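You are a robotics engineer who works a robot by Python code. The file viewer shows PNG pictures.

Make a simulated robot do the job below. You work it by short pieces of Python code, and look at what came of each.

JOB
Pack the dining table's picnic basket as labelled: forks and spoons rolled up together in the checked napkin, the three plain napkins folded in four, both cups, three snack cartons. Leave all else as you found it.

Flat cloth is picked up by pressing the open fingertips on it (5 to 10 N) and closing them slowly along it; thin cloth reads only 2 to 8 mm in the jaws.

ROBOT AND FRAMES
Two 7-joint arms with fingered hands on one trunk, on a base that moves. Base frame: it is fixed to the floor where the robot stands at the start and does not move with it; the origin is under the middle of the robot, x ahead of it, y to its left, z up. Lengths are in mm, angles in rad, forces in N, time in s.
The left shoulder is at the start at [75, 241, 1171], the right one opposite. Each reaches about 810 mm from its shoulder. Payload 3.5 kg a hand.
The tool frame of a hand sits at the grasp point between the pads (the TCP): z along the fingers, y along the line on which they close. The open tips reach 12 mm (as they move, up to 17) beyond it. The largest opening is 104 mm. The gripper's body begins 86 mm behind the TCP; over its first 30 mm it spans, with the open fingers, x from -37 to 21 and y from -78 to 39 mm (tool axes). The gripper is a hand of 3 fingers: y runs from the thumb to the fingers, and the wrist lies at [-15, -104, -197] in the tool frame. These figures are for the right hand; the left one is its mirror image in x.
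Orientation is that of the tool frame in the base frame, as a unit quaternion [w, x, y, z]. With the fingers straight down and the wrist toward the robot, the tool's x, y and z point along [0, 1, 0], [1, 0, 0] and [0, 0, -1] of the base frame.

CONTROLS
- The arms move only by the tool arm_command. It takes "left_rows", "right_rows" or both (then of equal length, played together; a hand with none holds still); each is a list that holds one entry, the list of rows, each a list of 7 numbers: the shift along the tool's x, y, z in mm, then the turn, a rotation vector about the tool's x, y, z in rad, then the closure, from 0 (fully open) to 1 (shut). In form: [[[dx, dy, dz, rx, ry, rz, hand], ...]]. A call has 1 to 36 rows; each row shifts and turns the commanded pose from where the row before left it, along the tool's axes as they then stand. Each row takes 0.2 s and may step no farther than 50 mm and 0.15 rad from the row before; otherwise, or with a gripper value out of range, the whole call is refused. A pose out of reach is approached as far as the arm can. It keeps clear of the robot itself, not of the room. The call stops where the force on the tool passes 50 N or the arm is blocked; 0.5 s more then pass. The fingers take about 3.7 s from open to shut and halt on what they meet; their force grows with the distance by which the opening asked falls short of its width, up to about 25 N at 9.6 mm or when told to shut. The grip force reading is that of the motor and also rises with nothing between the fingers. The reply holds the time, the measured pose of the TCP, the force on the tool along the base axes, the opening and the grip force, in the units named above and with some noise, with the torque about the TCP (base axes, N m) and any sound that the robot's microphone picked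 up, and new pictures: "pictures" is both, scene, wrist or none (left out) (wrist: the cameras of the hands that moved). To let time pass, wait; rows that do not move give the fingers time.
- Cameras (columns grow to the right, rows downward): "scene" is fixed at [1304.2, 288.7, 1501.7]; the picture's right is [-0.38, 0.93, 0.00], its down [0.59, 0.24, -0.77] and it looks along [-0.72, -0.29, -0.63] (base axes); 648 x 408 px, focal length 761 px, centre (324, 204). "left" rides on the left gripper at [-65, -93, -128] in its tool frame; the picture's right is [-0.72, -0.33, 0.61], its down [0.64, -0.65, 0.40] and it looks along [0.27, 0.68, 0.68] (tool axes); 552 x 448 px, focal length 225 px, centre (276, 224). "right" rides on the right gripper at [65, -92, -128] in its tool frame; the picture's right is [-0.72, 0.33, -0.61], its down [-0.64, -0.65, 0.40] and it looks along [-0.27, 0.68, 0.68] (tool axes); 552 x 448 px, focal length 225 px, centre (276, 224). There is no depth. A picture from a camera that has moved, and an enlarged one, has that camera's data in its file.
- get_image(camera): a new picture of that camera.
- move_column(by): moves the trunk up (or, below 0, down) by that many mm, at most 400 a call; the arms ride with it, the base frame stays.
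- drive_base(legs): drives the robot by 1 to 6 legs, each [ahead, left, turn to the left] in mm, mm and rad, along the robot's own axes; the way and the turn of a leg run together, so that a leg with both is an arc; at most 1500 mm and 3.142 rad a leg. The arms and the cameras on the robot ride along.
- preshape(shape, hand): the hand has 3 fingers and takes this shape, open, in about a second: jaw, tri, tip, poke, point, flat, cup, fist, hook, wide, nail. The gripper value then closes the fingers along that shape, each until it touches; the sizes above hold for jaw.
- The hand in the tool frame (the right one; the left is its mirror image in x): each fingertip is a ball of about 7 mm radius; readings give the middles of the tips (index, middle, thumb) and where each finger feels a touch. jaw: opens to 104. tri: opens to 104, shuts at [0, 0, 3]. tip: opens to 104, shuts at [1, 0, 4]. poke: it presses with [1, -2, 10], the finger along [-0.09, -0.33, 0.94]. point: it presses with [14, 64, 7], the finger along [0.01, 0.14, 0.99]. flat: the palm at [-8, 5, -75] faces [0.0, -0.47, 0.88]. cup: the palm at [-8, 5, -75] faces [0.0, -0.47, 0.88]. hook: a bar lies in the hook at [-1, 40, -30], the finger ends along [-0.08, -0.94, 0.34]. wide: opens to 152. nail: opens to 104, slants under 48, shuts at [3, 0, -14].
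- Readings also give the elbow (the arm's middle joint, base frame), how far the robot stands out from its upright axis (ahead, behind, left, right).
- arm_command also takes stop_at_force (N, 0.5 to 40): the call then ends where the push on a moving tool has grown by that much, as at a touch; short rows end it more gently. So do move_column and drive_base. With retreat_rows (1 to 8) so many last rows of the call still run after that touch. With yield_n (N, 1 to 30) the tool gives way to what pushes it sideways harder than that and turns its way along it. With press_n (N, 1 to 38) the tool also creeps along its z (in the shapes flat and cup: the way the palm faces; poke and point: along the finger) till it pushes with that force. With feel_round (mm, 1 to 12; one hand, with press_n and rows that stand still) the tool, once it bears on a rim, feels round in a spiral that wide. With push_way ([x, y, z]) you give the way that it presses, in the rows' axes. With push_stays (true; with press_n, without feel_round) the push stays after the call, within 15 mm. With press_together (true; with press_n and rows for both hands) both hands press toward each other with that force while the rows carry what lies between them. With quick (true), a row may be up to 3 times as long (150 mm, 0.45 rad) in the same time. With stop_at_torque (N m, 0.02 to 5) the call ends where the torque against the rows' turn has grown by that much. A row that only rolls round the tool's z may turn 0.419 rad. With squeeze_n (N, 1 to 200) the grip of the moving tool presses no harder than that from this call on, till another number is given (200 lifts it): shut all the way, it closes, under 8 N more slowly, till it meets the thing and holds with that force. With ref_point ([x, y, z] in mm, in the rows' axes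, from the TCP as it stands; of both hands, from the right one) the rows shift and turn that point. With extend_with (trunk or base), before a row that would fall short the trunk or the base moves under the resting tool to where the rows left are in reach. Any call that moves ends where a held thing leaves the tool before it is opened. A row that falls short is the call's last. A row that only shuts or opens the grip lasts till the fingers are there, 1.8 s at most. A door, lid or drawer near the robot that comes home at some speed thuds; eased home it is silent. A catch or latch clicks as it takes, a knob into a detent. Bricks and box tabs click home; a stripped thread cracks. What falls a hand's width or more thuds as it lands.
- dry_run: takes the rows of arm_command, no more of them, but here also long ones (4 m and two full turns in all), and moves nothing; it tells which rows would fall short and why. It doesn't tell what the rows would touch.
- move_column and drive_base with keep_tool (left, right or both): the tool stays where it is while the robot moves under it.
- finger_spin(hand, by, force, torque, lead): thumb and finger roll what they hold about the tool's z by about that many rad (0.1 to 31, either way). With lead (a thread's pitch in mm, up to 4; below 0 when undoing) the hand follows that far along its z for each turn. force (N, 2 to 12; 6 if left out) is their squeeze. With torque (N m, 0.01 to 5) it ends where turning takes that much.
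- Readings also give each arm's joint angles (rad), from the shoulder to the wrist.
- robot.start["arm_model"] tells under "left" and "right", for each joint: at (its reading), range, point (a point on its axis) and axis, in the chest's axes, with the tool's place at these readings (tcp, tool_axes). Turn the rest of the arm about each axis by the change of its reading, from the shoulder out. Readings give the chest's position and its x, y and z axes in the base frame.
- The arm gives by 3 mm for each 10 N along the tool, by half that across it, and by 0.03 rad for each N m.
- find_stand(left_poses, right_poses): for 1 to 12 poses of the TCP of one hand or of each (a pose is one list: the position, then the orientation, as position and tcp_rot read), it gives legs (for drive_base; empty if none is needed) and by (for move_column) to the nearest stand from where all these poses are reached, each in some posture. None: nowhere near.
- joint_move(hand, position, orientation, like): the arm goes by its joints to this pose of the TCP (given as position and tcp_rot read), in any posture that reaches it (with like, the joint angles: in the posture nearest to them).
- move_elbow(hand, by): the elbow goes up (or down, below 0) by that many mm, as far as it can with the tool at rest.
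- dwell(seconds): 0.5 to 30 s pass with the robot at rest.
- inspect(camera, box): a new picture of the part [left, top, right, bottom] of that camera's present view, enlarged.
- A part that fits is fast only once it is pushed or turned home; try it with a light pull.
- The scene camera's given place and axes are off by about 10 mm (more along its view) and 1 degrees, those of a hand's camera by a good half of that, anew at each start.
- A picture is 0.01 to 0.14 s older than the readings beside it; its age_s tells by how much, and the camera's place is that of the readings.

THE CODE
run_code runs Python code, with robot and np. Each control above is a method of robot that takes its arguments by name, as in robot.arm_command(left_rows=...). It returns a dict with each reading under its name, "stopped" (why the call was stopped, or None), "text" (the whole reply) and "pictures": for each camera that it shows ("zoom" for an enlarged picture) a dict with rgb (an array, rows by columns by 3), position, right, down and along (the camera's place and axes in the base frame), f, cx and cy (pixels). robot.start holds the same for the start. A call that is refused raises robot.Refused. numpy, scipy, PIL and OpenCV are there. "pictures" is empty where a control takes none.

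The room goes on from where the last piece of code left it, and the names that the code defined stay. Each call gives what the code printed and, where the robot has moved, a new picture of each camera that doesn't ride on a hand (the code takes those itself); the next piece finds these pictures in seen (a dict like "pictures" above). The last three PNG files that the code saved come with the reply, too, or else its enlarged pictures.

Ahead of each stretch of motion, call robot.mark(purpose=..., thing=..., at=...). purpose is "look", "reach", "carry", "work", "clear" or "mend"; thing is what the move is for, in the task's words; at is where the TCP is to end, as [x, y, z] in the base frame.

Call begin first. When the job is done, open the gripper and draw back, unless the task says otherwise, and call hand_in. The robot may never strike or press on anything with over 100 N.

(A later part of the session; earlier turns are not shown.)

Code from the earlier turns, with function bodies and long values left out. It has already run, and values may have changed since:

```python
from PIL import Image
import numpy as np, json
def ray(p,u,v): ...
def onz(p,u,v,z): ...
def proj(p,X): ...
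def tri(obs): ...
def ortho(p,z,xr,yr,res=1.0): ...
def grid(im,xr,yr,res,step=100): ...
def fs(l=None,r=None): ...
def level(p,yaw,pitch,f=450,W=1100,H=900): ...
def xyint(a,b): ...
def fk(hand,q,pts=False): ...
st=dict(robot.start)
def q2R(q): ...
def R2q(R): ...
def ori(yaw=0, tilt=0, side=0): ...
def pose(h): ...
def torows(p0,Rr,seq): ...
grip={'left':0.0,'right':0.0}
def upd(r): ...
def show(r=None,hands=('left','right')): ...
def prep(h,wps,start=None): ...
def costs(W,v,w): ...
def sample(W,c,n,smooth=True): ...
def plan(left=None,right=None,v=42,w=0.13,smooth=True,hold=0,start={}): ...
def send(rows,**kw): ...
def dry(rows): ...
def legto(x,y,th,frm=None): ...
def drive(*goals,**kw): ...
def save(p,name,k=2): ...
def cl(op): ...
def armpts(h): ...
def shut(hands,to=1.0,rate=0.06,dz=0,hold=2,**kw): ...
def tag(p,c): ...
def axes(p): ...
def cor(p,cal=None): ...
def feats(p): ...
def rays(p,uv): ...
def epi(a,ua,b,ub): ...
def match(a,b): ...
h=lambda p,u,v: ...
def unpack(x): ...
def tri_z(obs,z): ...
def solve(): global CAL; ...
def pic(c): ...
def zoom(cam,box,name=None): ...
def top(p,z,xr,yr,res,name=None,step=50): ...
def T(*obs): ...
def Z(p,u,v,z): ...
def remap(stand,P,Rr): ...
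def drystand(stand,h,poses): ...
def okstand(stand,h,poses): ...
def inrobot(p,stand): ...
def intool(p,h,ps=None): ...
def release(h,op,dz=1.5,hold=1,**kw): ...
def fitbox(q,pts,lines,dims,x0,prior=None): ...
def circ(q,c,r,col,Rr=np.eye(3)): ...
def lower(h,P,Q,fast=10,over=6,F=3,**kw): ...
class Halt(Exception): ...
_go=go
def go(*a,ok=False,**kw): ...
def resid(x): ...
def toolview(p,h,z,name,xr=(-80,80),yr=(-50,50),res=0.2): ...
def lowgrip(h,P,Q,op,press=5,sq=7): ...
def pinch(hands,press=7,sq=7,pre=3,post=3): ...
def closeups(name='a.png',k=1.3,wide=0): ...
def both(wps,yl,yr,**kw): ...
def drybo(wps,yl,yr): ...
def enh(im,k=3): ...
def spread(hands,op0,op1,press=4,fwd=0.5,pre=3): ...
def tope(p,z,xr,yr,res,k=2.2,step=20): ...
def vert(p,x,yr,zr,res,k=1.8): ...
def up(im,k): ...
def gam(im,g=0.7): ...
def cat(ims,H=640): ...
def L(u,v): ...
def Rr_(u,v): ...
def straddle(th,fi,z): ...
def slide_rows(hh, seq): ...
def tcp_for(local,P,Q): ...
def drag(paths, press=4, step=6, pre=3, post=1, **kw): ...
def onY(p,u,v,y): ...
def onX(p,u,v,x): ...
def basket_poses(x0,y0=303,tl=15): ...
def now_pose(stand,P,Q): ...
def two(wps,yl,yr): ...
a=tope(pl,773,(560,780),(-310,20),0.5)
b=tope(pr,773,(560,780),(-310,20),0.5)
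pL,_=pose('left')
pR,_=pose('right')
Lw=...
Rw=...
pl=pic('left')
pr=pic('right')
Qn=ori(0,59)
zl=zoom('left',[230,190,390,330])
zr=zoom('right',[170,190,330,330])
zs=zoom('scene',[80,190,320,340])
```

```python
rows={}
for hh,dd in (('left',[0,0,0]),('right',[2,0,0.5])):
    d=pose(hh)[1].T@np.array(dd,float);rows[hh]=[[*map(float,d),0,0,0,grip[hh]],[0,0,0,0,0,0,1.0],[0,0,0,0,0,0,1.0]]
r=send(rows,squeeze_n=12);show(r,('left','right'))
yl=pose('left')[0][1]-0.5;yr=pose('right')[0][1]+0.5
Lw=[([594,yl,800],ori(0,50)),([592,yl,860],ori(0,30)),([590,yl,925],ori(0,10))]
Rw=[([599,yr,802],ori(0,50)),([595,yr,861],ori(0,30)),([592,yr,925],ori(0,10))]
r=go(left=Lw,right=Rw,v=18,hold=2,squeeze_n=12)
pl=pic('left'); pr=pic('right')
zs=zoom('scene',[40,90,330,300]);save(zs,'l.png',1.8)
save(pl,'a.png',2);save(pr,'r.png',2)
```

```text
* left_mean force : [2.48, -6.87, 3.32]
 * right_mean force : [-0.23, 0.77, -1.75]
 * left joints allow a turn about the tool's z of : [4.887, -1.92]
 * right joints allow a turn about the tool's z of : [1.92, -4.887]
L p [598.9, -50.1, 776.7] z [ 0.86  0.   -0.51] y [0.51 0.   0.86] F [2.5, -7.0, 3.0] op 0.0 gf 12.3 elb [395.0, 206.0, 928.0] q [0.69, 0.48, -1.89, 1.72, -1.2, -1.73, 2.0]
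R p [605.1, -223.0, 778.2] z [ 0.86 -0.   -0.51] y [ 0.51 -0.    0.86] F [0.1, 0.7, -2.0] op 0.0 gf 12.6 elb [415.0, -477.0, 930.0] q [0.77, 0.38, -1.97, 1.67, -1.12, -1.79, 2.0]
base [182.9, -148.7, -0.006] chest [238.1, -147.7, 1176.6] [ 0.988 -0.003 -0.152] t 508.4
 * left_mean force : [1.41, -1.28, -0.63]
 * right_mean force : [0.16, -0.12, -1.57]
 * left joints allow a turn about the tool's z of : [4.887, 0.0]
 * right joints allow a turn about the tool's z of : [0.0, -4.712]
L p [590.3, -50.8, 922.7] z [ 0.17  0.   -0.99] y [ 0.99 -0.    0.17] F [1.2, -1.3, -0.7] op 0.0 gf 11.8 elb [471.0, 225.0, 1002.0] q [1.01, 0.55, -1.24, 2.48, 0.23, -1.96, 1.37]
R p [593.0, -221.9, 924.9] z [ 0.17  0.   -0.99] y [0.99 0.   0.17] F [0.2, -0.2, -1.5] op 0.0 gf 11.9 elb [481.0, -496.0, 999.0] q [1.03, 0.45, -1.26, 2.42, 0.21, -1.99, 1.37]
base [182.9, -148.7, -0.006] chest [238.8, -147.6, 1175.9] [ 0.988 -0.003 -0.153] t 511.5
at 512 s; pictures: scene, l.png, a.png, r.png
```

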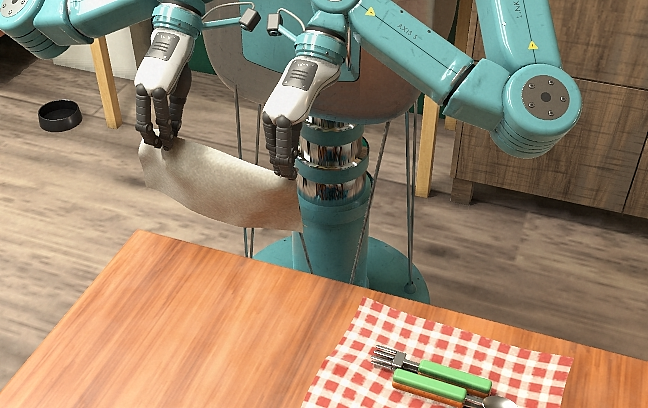

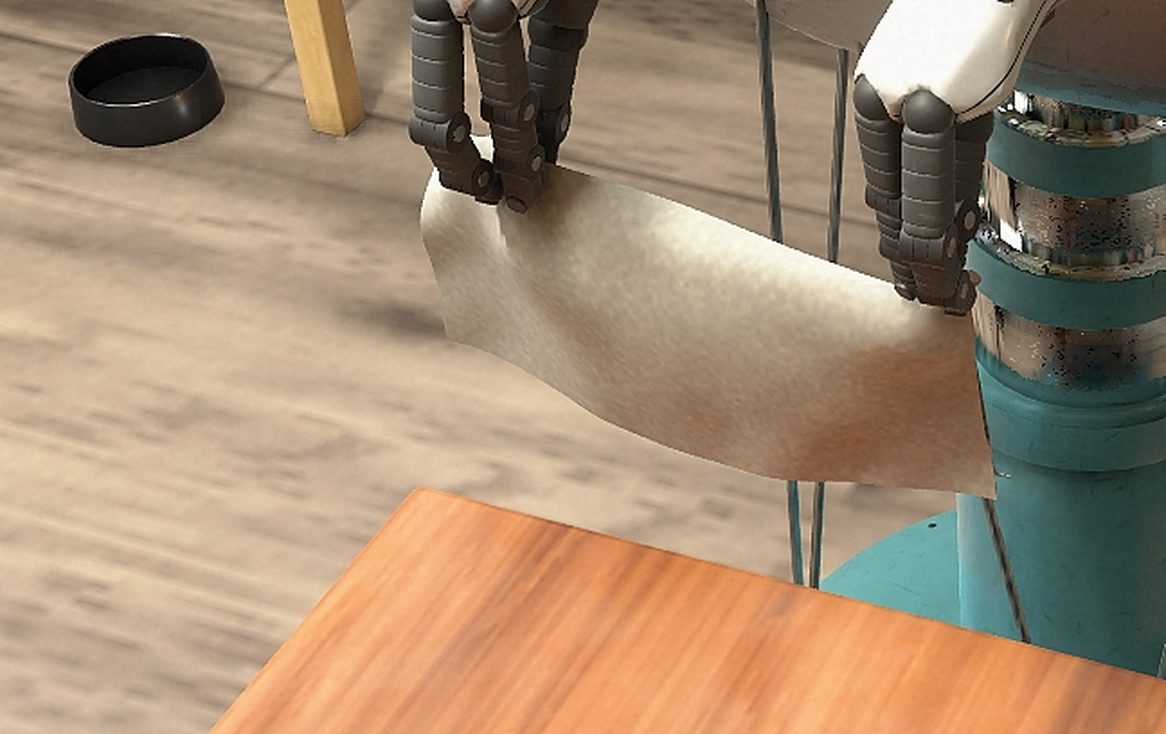

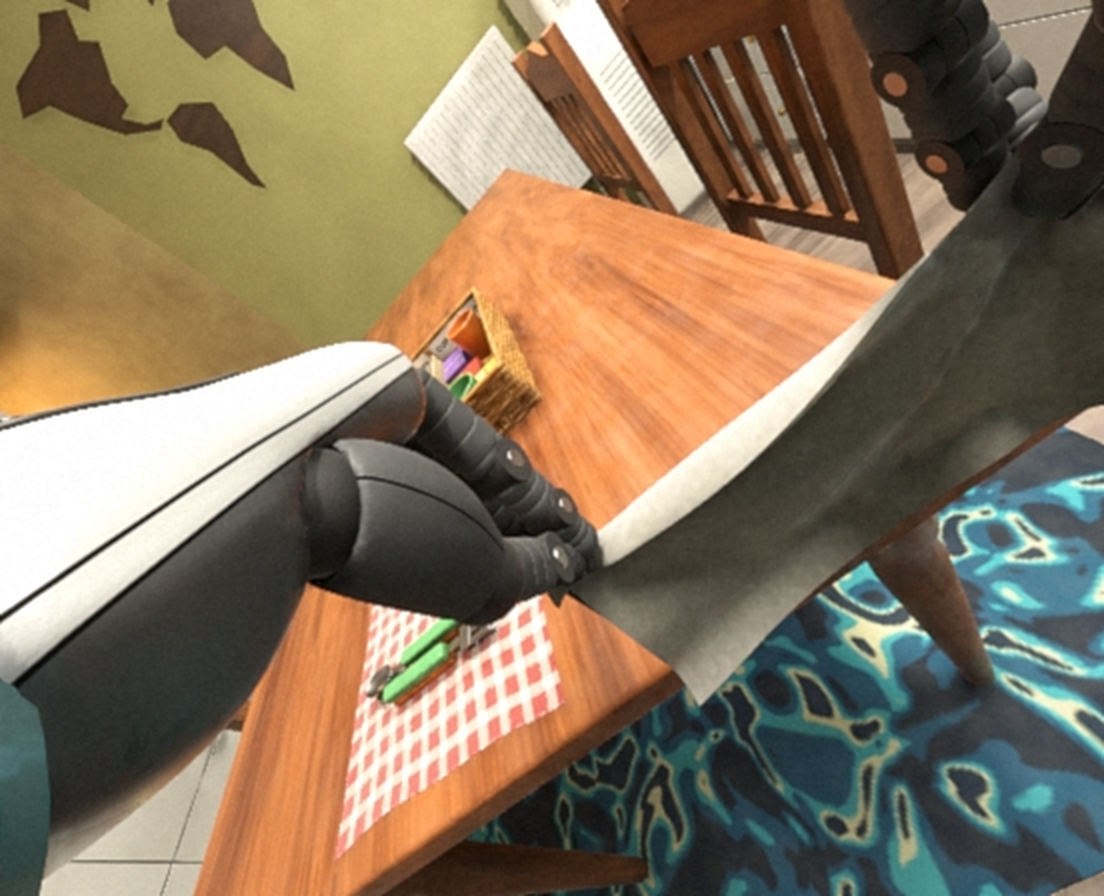

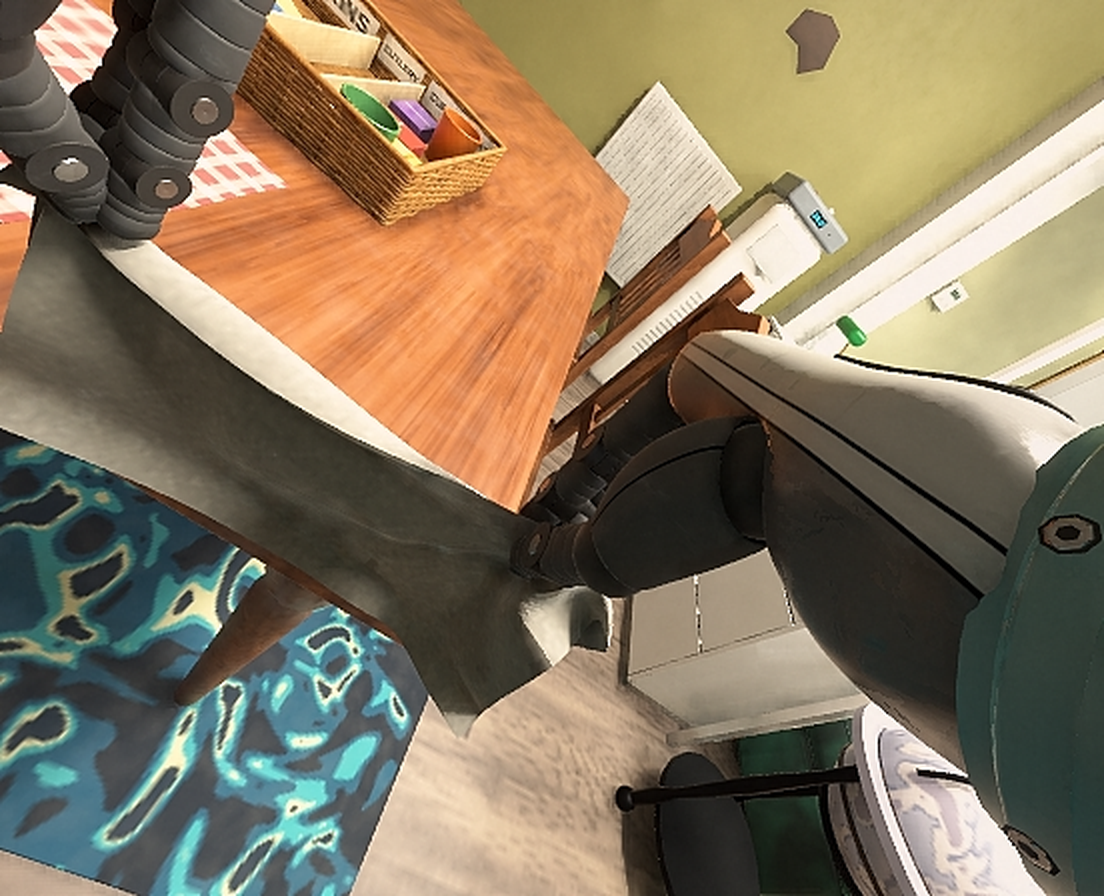

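```python
yl=pose('left')[0][1];yr=pose('right')[0][1]
wps=[(590,868,8,0),(635,868,-8,-4),(690,845,-22,-9),(735,810,-29,-12),(760,793,-30,-14)]
print(dry(plan(**two(wps,yl,yr-0.8)))[:200])
r=go(**two(wps[:3],yl,yr-0.8),v=18,hold=1,squeeze_n=12)
pl=pic('left'); pr=pic('right')
zs=zoom('scene',[40,140,330,350]);save(zs,'l.png',1.8)
save(pl,'a.png',2);save(pr,'r.png',2)
```

```text
every row is in reach
 * left joints allow a turn about the tool's z of : [1.92, -1.571]
 * right joints allow a turn about the tool's z of : [1.571, -1.92]
L p [691.2, -60.7, 844.7] z [-0.38  0.   -0.93] y [ 0.93 -0.   -0.38] F [-1.1, 1.0, 1.0] op 0.0 gf 11.6 elb [506.0, 177.0, 1018.0] q [1.12, 0.37, -1.07, 1.6, 0.78, -1.66, 0.99]
R p [690.0, -232.1, 844.4] z [-0.38  0.   -0.92] y [ 0.92  0.   -0.38] F [-0.5, -0.1, 1.4] op 0.0 gf 11.5 elb [504.0, -469.0, 1016.0] q [1.11, 0.35, -1.06, 1.59, 0.77, -1.67, 0.98]
base [182.9, -148.7, -0.006] chest [238.7, -147.8, 1176.3] [ 0.988 -0.003 -0.152] t 514.1
at 514 s; pictures: scene, l.png, a.png, r.png
```

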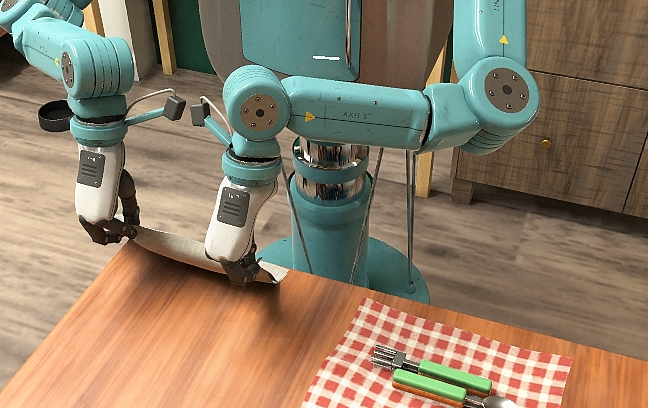

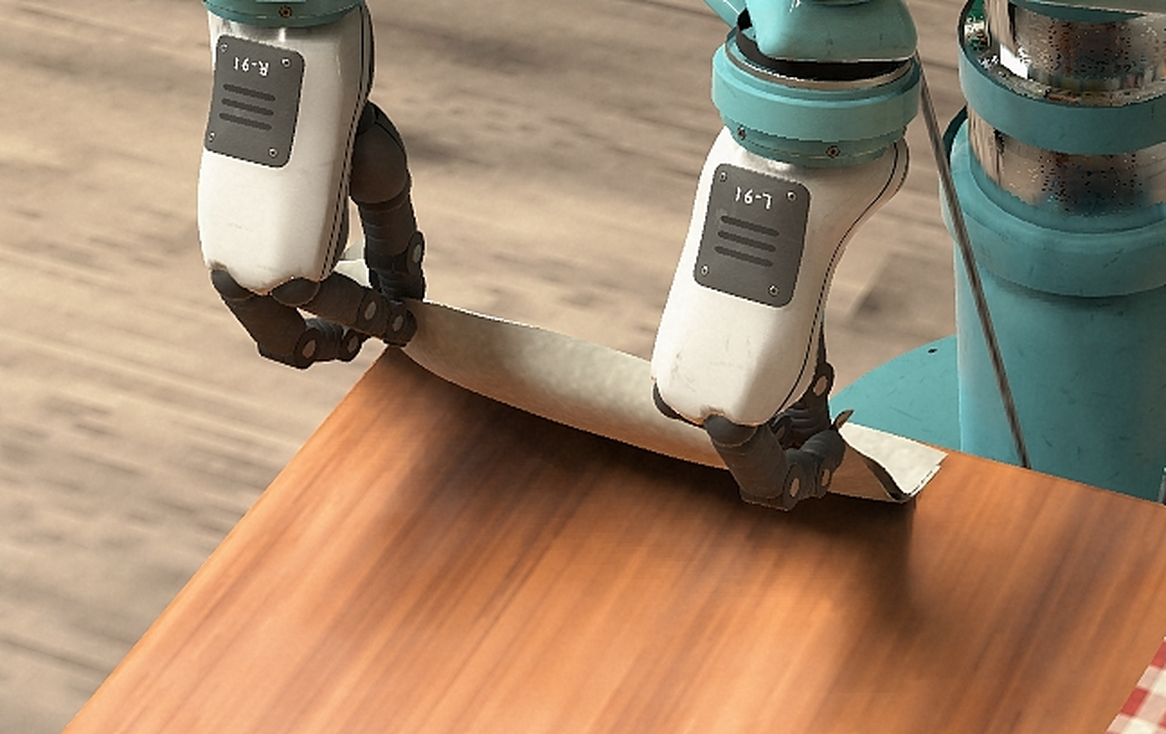

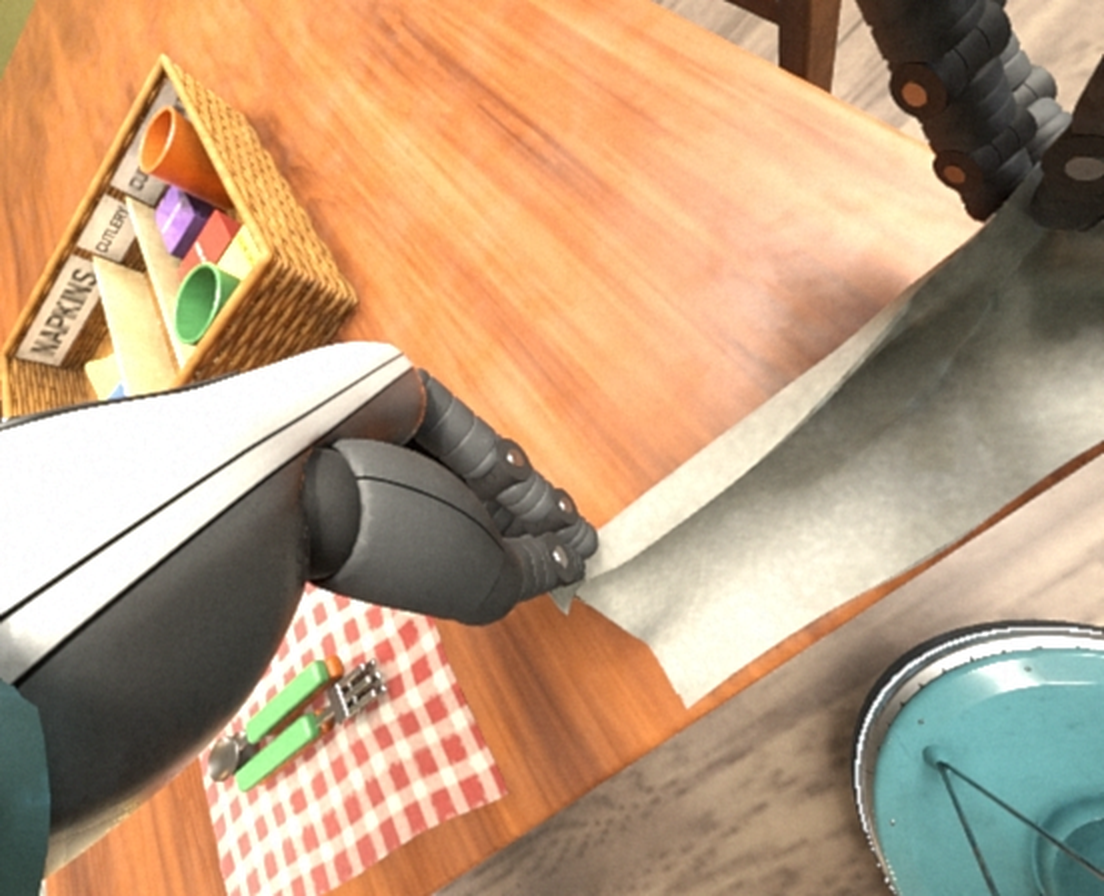

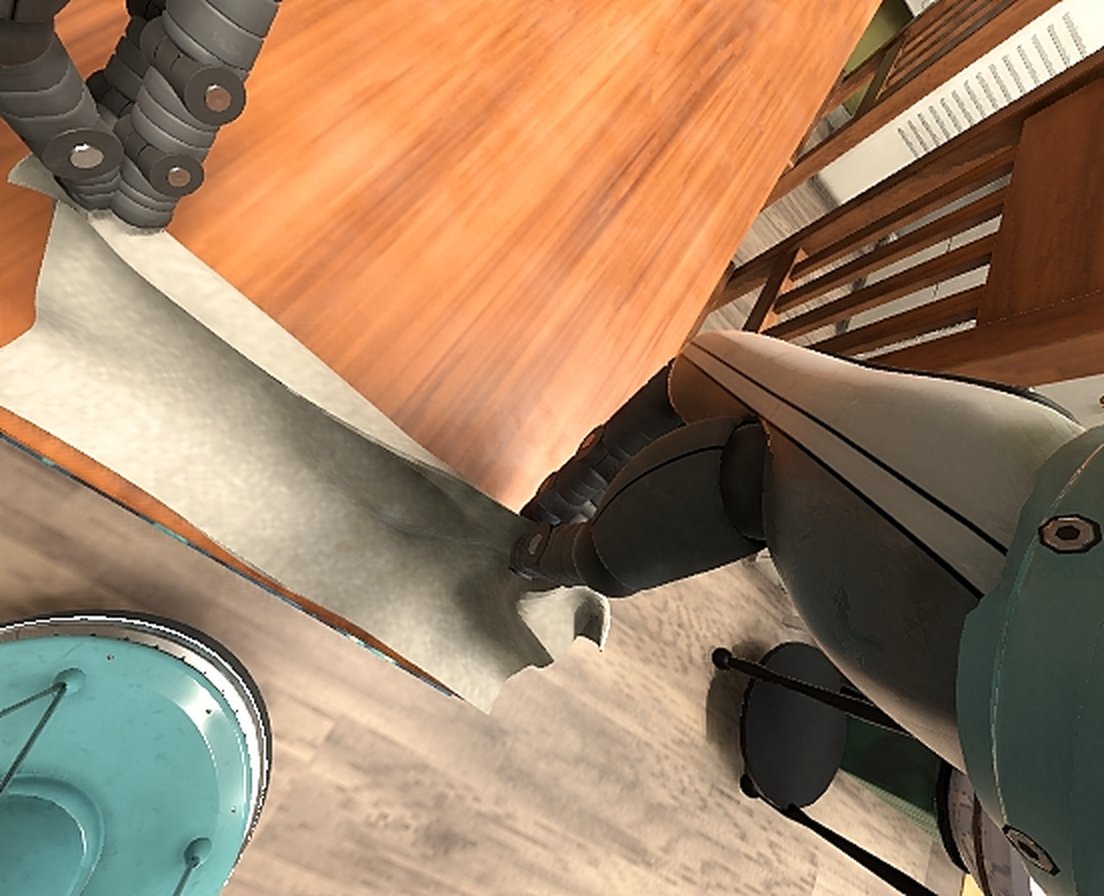

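```python
r=go(**two([(735,810,-29,-15),(760,793,-30,-18)],yl,yr-0.8),v=14,hold=1,squeeze_n=12)
robot.mark(purpose='clear',thing='white napkin',at=[770,-160,880])
rows={}
for hh in ('left','right'):
    d=pose(hh)[1].T@np.array([0,0,4.]); rows[hh]=[[*map(float,d),0,0,0,cl(24)],[0,0,0,0,0,0,cl(24)]]
r=send(rows);show(r,('left','right'))
robot.mark(purpose='reach',thing='white napkin',at=[695,-288,776])
Rw=[([772,-241,815],ori(0,-27)),([750,-275,875],ori(20,-5),cl(30)),([700,-340,880],ori(70,20),cl(36))]
Lw=[([772,-69,815],ori(0,-27)),([750,-55,880],ori(-20,-10)),([700,-5,905],ori(-65,0))]
r=go(left=Lw,right=Rw,v=30,hold=1)
pl=pic('left'); pr=pic('right')
zs=zoom('scene',[60,200,300,360]);save(zs,'l.png',1.6); zr=zoom('right',[90,130,300,330]);save(zr,'r.png',1.7)
a=tope(pl,772,(600,820),(-330,0),0.5); b=tope(pr,772,(600,820),(-330,0),0.5)
Image.fromarray(np.vstack([a,b])).save('a.png')
```

```text
* left joints allow a turn about the tool's z of : [0.698, -0.524]
 * right joints allow a turn about the tool's z of : [0.698, -0.698]
L p [760.3, -67.4, 793.4] z [-0.49  0.   -0.87] y [ 0.87  0.   -0.49] F [-0.9, 1.3, 0.9] op 0.0 gf 12.2 elb [531.0, 95.0, 1041.0] q [1.23, 0.09, -1.07, 0.86, 0.83, -1.45, 0.65]
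R p [760.3, -240.8, 793.3] z [-0.49 -0.   -0.87] y [ 0.87  0.   -0.49] F [0.3, -0.3, 1.8] op 0.0 gf 11.7 elb [529.0, -401.0, 1038.0] q [1.22, 0.12, -1.06, 0.88, 0.83, -1.45, 0.63]
base [182.9, -148.7, -0.006] chest [238.6, -147.6, 1176.3] [ 0.988 -0.003 -0.152] t 516.9
 * left joints allow a turn about the tool's z of : [0.873, -0.524]
 * right joints allow a turn about the tool's z of : [0.698, -0.873]
L p [760.3, -67.2, 797.4] z [-0.49  0.   -0.87] y [ 0.87  0.   -0.49] F [-0.9, 1.2, 0.5] op 22.1 gf 0.2 elb [532.0, 97.0, 1042.0] q [1.23, 0.1, -1.07, 0.87, 0.84, -1.46, 0.65]
R p [760.3, -240.9, 797.6] z [-0.49 -0.   -0.87] y [ 0.87  0.   -0.49] F [-0.8, -0.9, 0.9] op 23.5 gf 0.0 elb [529.0, -402.0, 1039.0] q [1.22, 0.13, -1.05, 0.9, 0.83, -1.46, 0.64]
base [182.9, -148.7, -0.006] chest [238.6, -147.7, 1176.3] [ 0.988 -0.003 -0.152] t 517.8
 * left joints allow a turn about the tool's z of : [2.618, -3.142]
 * right joints allow a turn about the tool's z of : [3.316, -2.443]
L p [699.5, -5.8, 905.3] z [ 0. -0. -1.] y [ 0.42 -0.91  0.  ] F [0.5, -0.6, -0.3] op 23.8 gf 0.1 elb [463.0, 278.0, 1048.0] q [1.1, 0.74, -0.94, 1.75, 1.35, -1.19, -0.32]
R p [699.7, -340.1, 880.2] z [ 0.12  0.32 -0.94] y [0.33 0.88 0.34] F [0.4, 0.5, -0.3] op 35.7 gf 0.0 elb [401.0, -614.0, 1030.0] q [0.84, 0.91, -0.79, 1.64, 1.84, -0.92, -0.96]
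base [182.9, -148.7, -0.006] chest [238.6, -147.6, 1176.2] [ 0.988 -0.003 -0.152] t 521.4
at 521 s; pictures: scene, l.png, r.png, a.png
```

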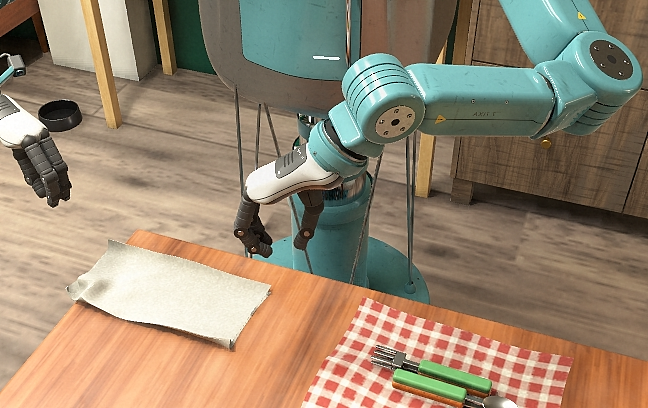

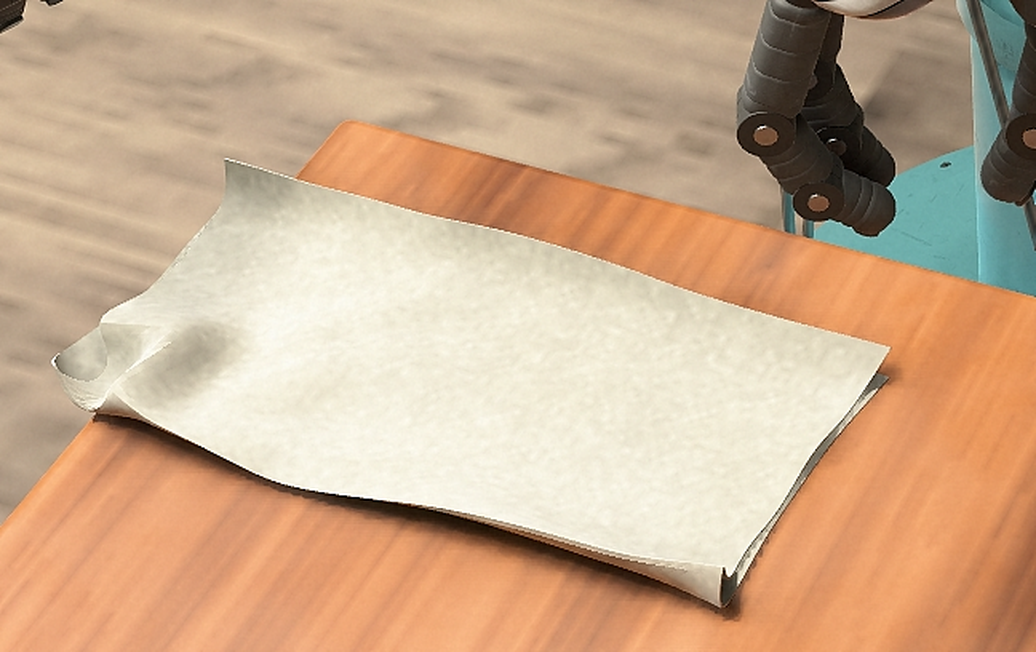

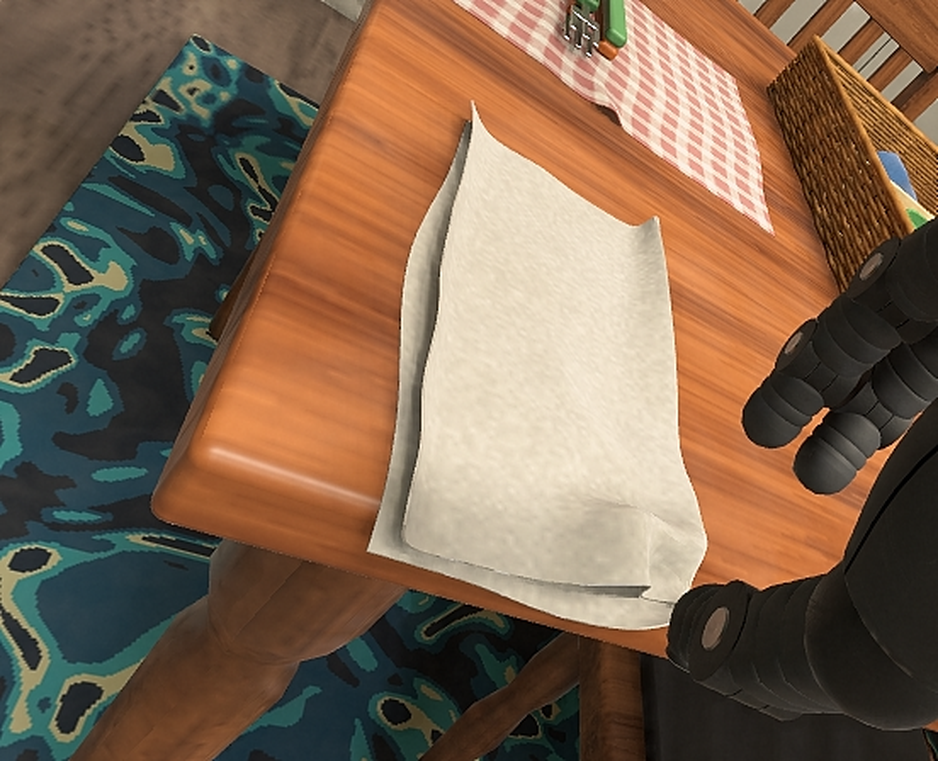

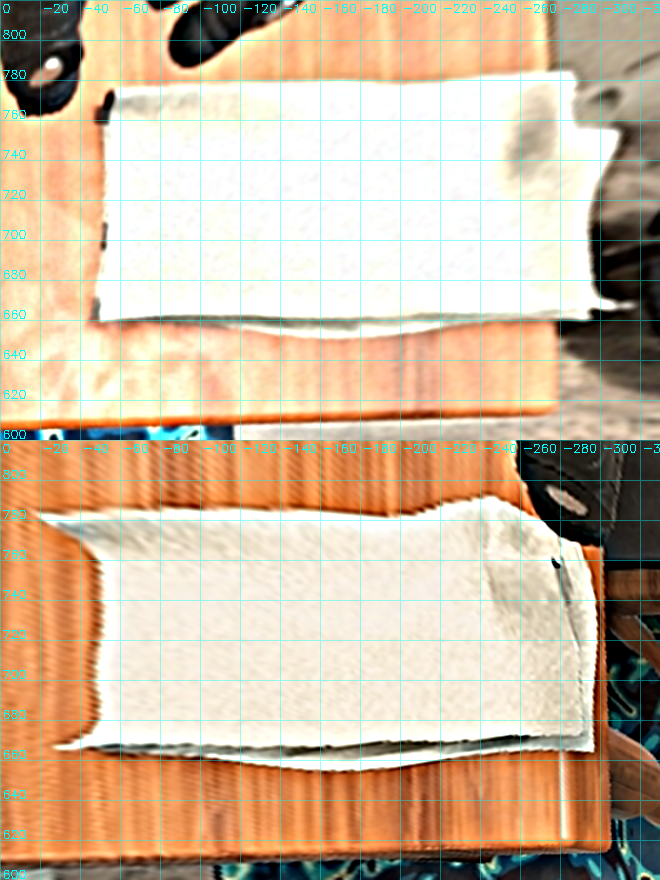

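```python
import inspect as _i
show()
ps=pic('scene');pl=pic('left');pr=pic('right')
save(ps,'a.png',2);save(pl,'b.png',2);save(pr,'c.png',2)
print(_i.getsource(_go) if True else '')
```

```text
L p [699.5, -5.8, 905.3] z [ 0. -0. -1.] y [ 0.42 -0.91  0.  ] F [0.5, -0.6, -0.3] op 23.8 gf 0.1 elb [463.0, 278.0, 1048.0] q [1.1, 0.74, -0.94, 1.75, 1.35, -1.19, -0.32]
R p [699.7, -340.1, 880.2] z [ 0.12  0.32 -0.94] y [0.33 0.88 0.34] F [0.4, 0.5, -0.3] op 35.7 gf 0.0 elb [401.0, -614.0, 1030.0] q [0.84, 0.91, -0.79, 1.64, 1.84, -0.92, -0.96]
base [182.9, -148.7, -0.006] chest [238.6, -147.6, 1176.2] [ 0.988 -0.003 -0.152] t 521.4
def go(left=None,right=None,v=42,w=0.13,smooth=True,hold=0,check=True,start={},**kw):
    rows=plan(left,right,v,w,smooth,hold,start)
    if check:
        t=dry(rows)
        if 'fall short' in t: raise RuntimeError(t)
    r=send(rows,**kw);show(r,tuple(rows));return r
at 521 s; pictures: a.png, b.png, c.png
```

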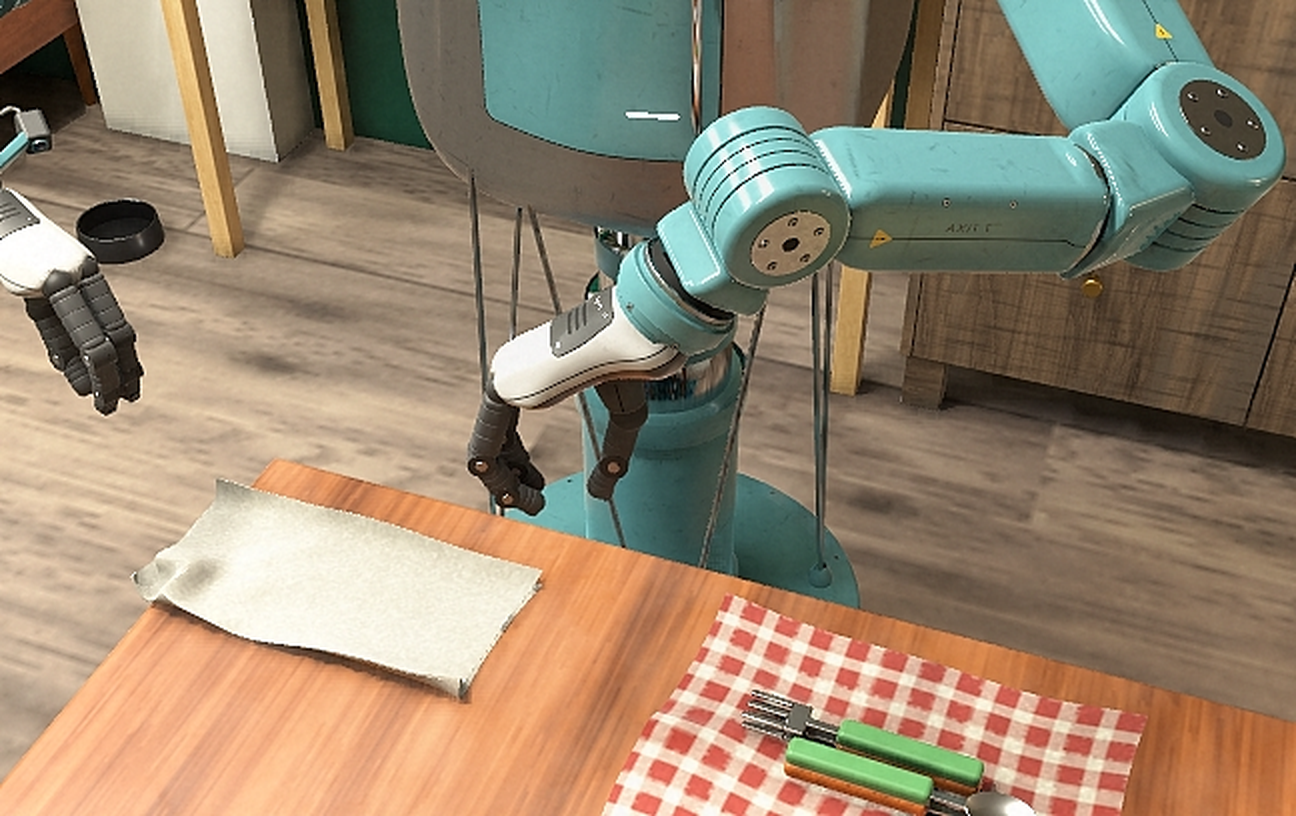

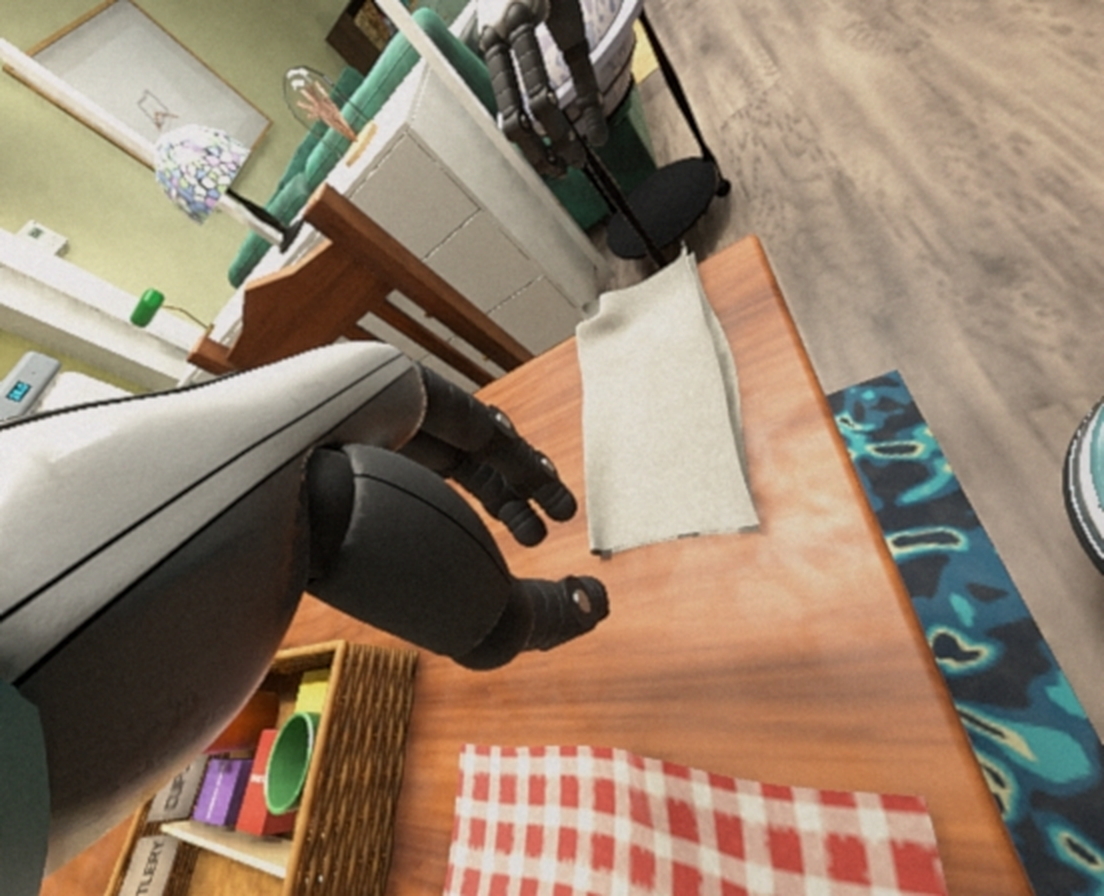

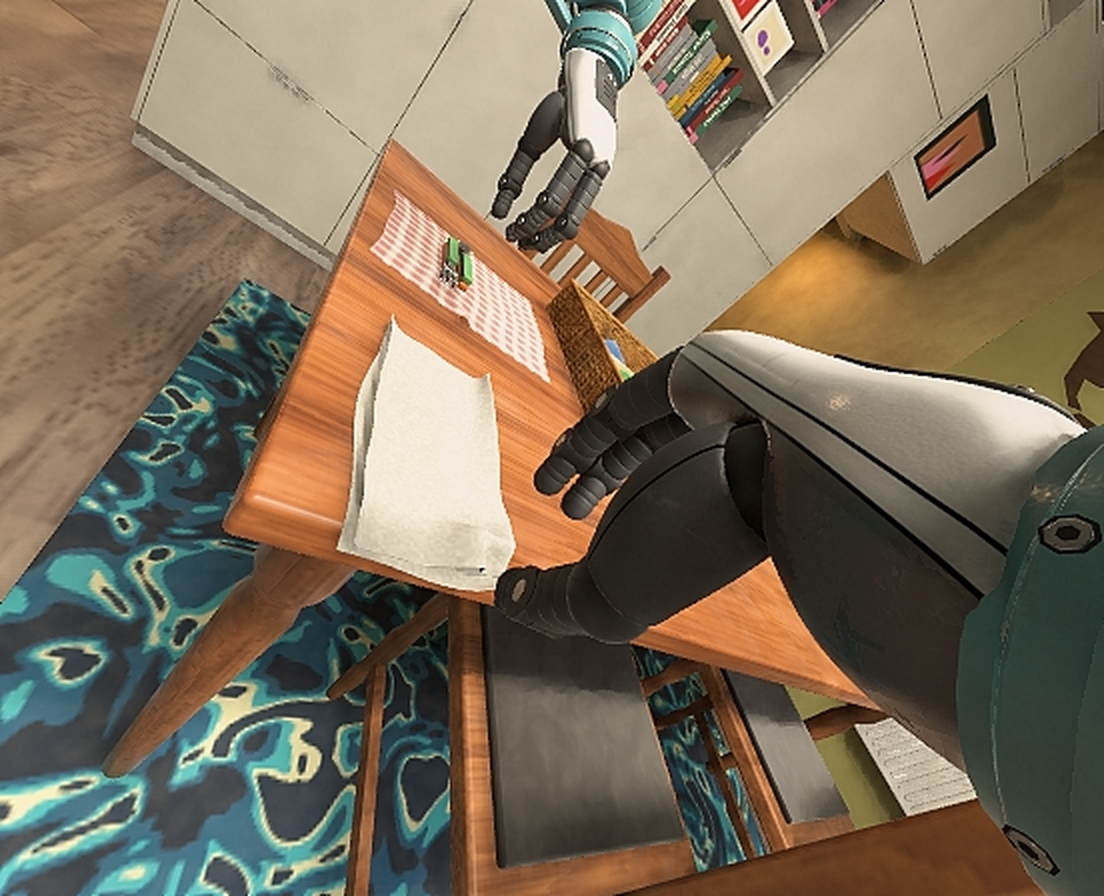

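```python
zr=zoom('right',[155,230,275,320]);zs=zoom('scene',[55,225,175,320])
save(zr,'a.png',1.5);save(zs,'b.png',1.5)
Image.fromarray(tope(ps,771,(620,830),(-330,-20),0.4)).save('c.png')
edge=-277
def foldpath(edge,x=720):
    return [(np.array([x,edge+dy,z],float),ori(91,t)) for dy,z,t in [(-45,810,50),(-35,786,59),(-19,777,59),(-10,776,59),(-34,805,52),(-73,858,36),(-94,877,33),(-67,897,25),(-25,903,10),(17,886,-10),(49,856,-24),(69,826,-30),(92,791,-37)]]
for stand in [(182.9,-148.7,-0.006),(250,-148,0),(300,-148,0),(340,-148,0),(300,-100,0),(300,-200,0)]:
    print(stand,drystand(stand,'right',foldpath(edge)))
print(zr['rgb'].shape)
```

```text
(182.9, -148.7, -0.006) right hand would fall short: row 1, 2, 3, 4, 5 (row 1: the arm is stretched; short by 6.0 mm and 0.052 rad; another posture of the arm reaches the last pose; with extend_
(250, -148, 0) every row is in reach
(300, -148, 0) every row is in reach
(340, -148, 0) every row is in reach
(300, -100, 0) every row is in reach
(300, -200, 0) every row is in reach
(448, 552, 3)
at 521 s; pictures: scene, a.png, b.png, c.png
```

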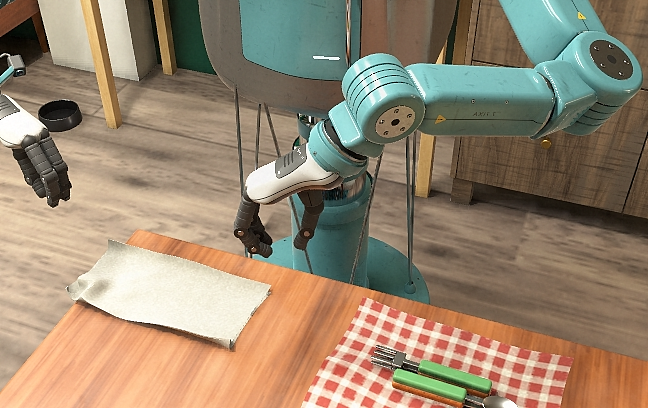

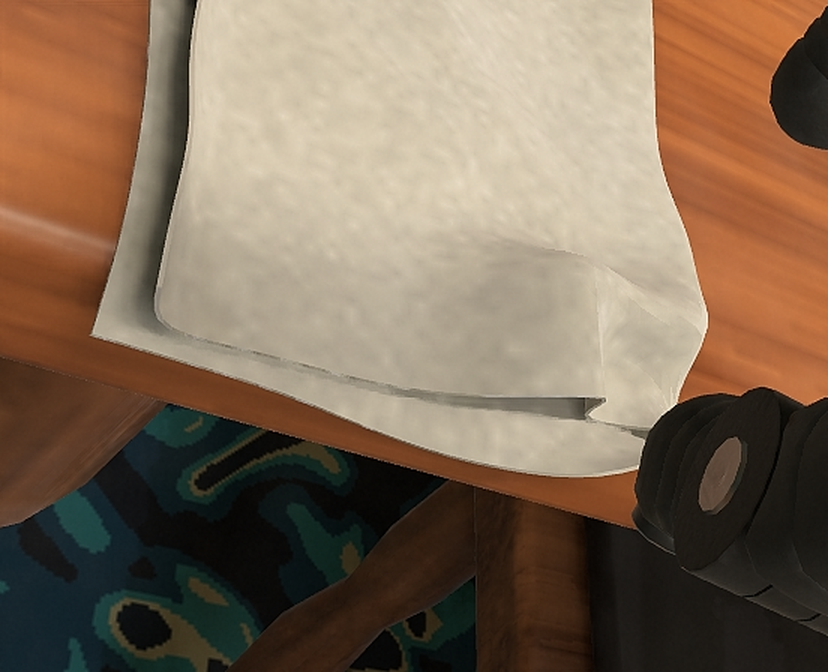

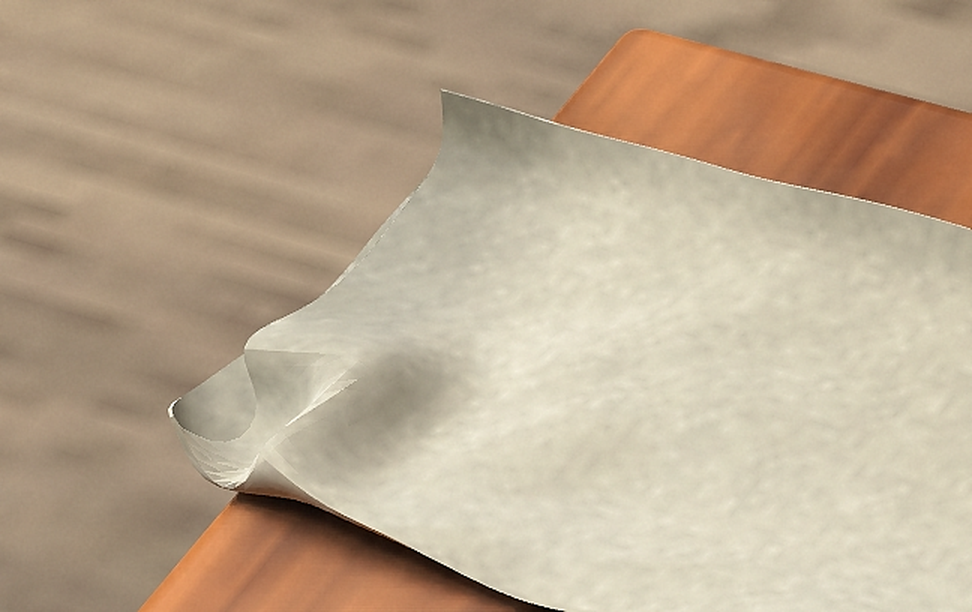

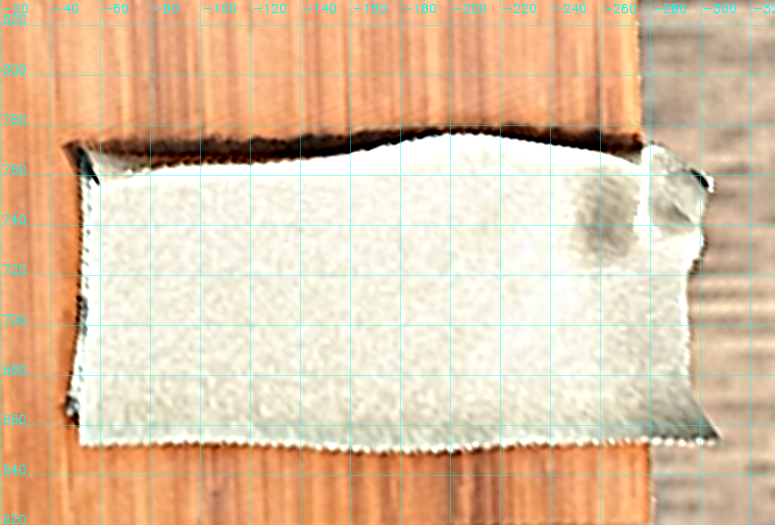

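```python
edge=-277;X=715
robot.mark(purpose='reach',thing='white napkin, right end of the half-folded strip',at=[X,edge-10,776])
drive((300,-100,0),keep_tool='right')
r=go(right=[([X-3,edge-50,825],ori(86,45),cl(34)),([X,edge-37,786],ori(91,59),cl(32))],v=30)
ps=pic('scene');pl=pic('left');pr=pic('right')
zs=zoom('scene',[30,215,170,330])
save(zs,'a.png',1.5);save(pl,'b.png',2);save(pr,'c.png',2)
print(st['right_fingertips'])
```

```text
L p [816.0, 46.7, 904.9] z [ 0.  0. -1.] y [ 0.43 -0.9   0.  ] F [1.2, -0.6, -0.1] op 23.8 gf 0.0 elb [578.0, 329.0, 1047.0] q [1.1, 0.74, -0.94, 1.75, 1.35, -1.19, -0.32]
R p [700.6, -340.0, 879.8] z [ 0.12  0.32 -0.94] y [0.33 0.88 0.34] F [0.7, 0.8, -0.3] op 35.7 gf 0.2 elb [421.0, -631.0, 1104.1] q [0.43, 1.37, -0.65, 2.04, 2.13, -0.65, -1.16]
base [301.3, -99.1, -0.001] chest [356.2, -98.4, 1175.4] [ 0.988  0.004 -0.153] t 524.9
 * right joints allow a turn about the tool's z of : [1.745, -1.047]
R p [715.3, -313.5, 786.1] z [-0.01  0.86 -0.51] y [-0.01  0.51  0.86] F [0.1, 0.5, 0.8] op 33.0 gf 0.0 elb [501.0, -501.0, 949.0] q [0.56, 0.62, -0.6, 0.83, 2.49, -1.69, -2.07]
base [301.4, -99.1, -0.001] chest [356.1, -98.4, 1175.4] [ 0.988  0.004 -0.153] t 527.0
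[[5.9, 23.4, 3.9], [-11.2, 23.9, 3.8], [-0.3, -24.0, 2.9]]
at 527 s; pictures: scene, a.png, b.png, c.png
```

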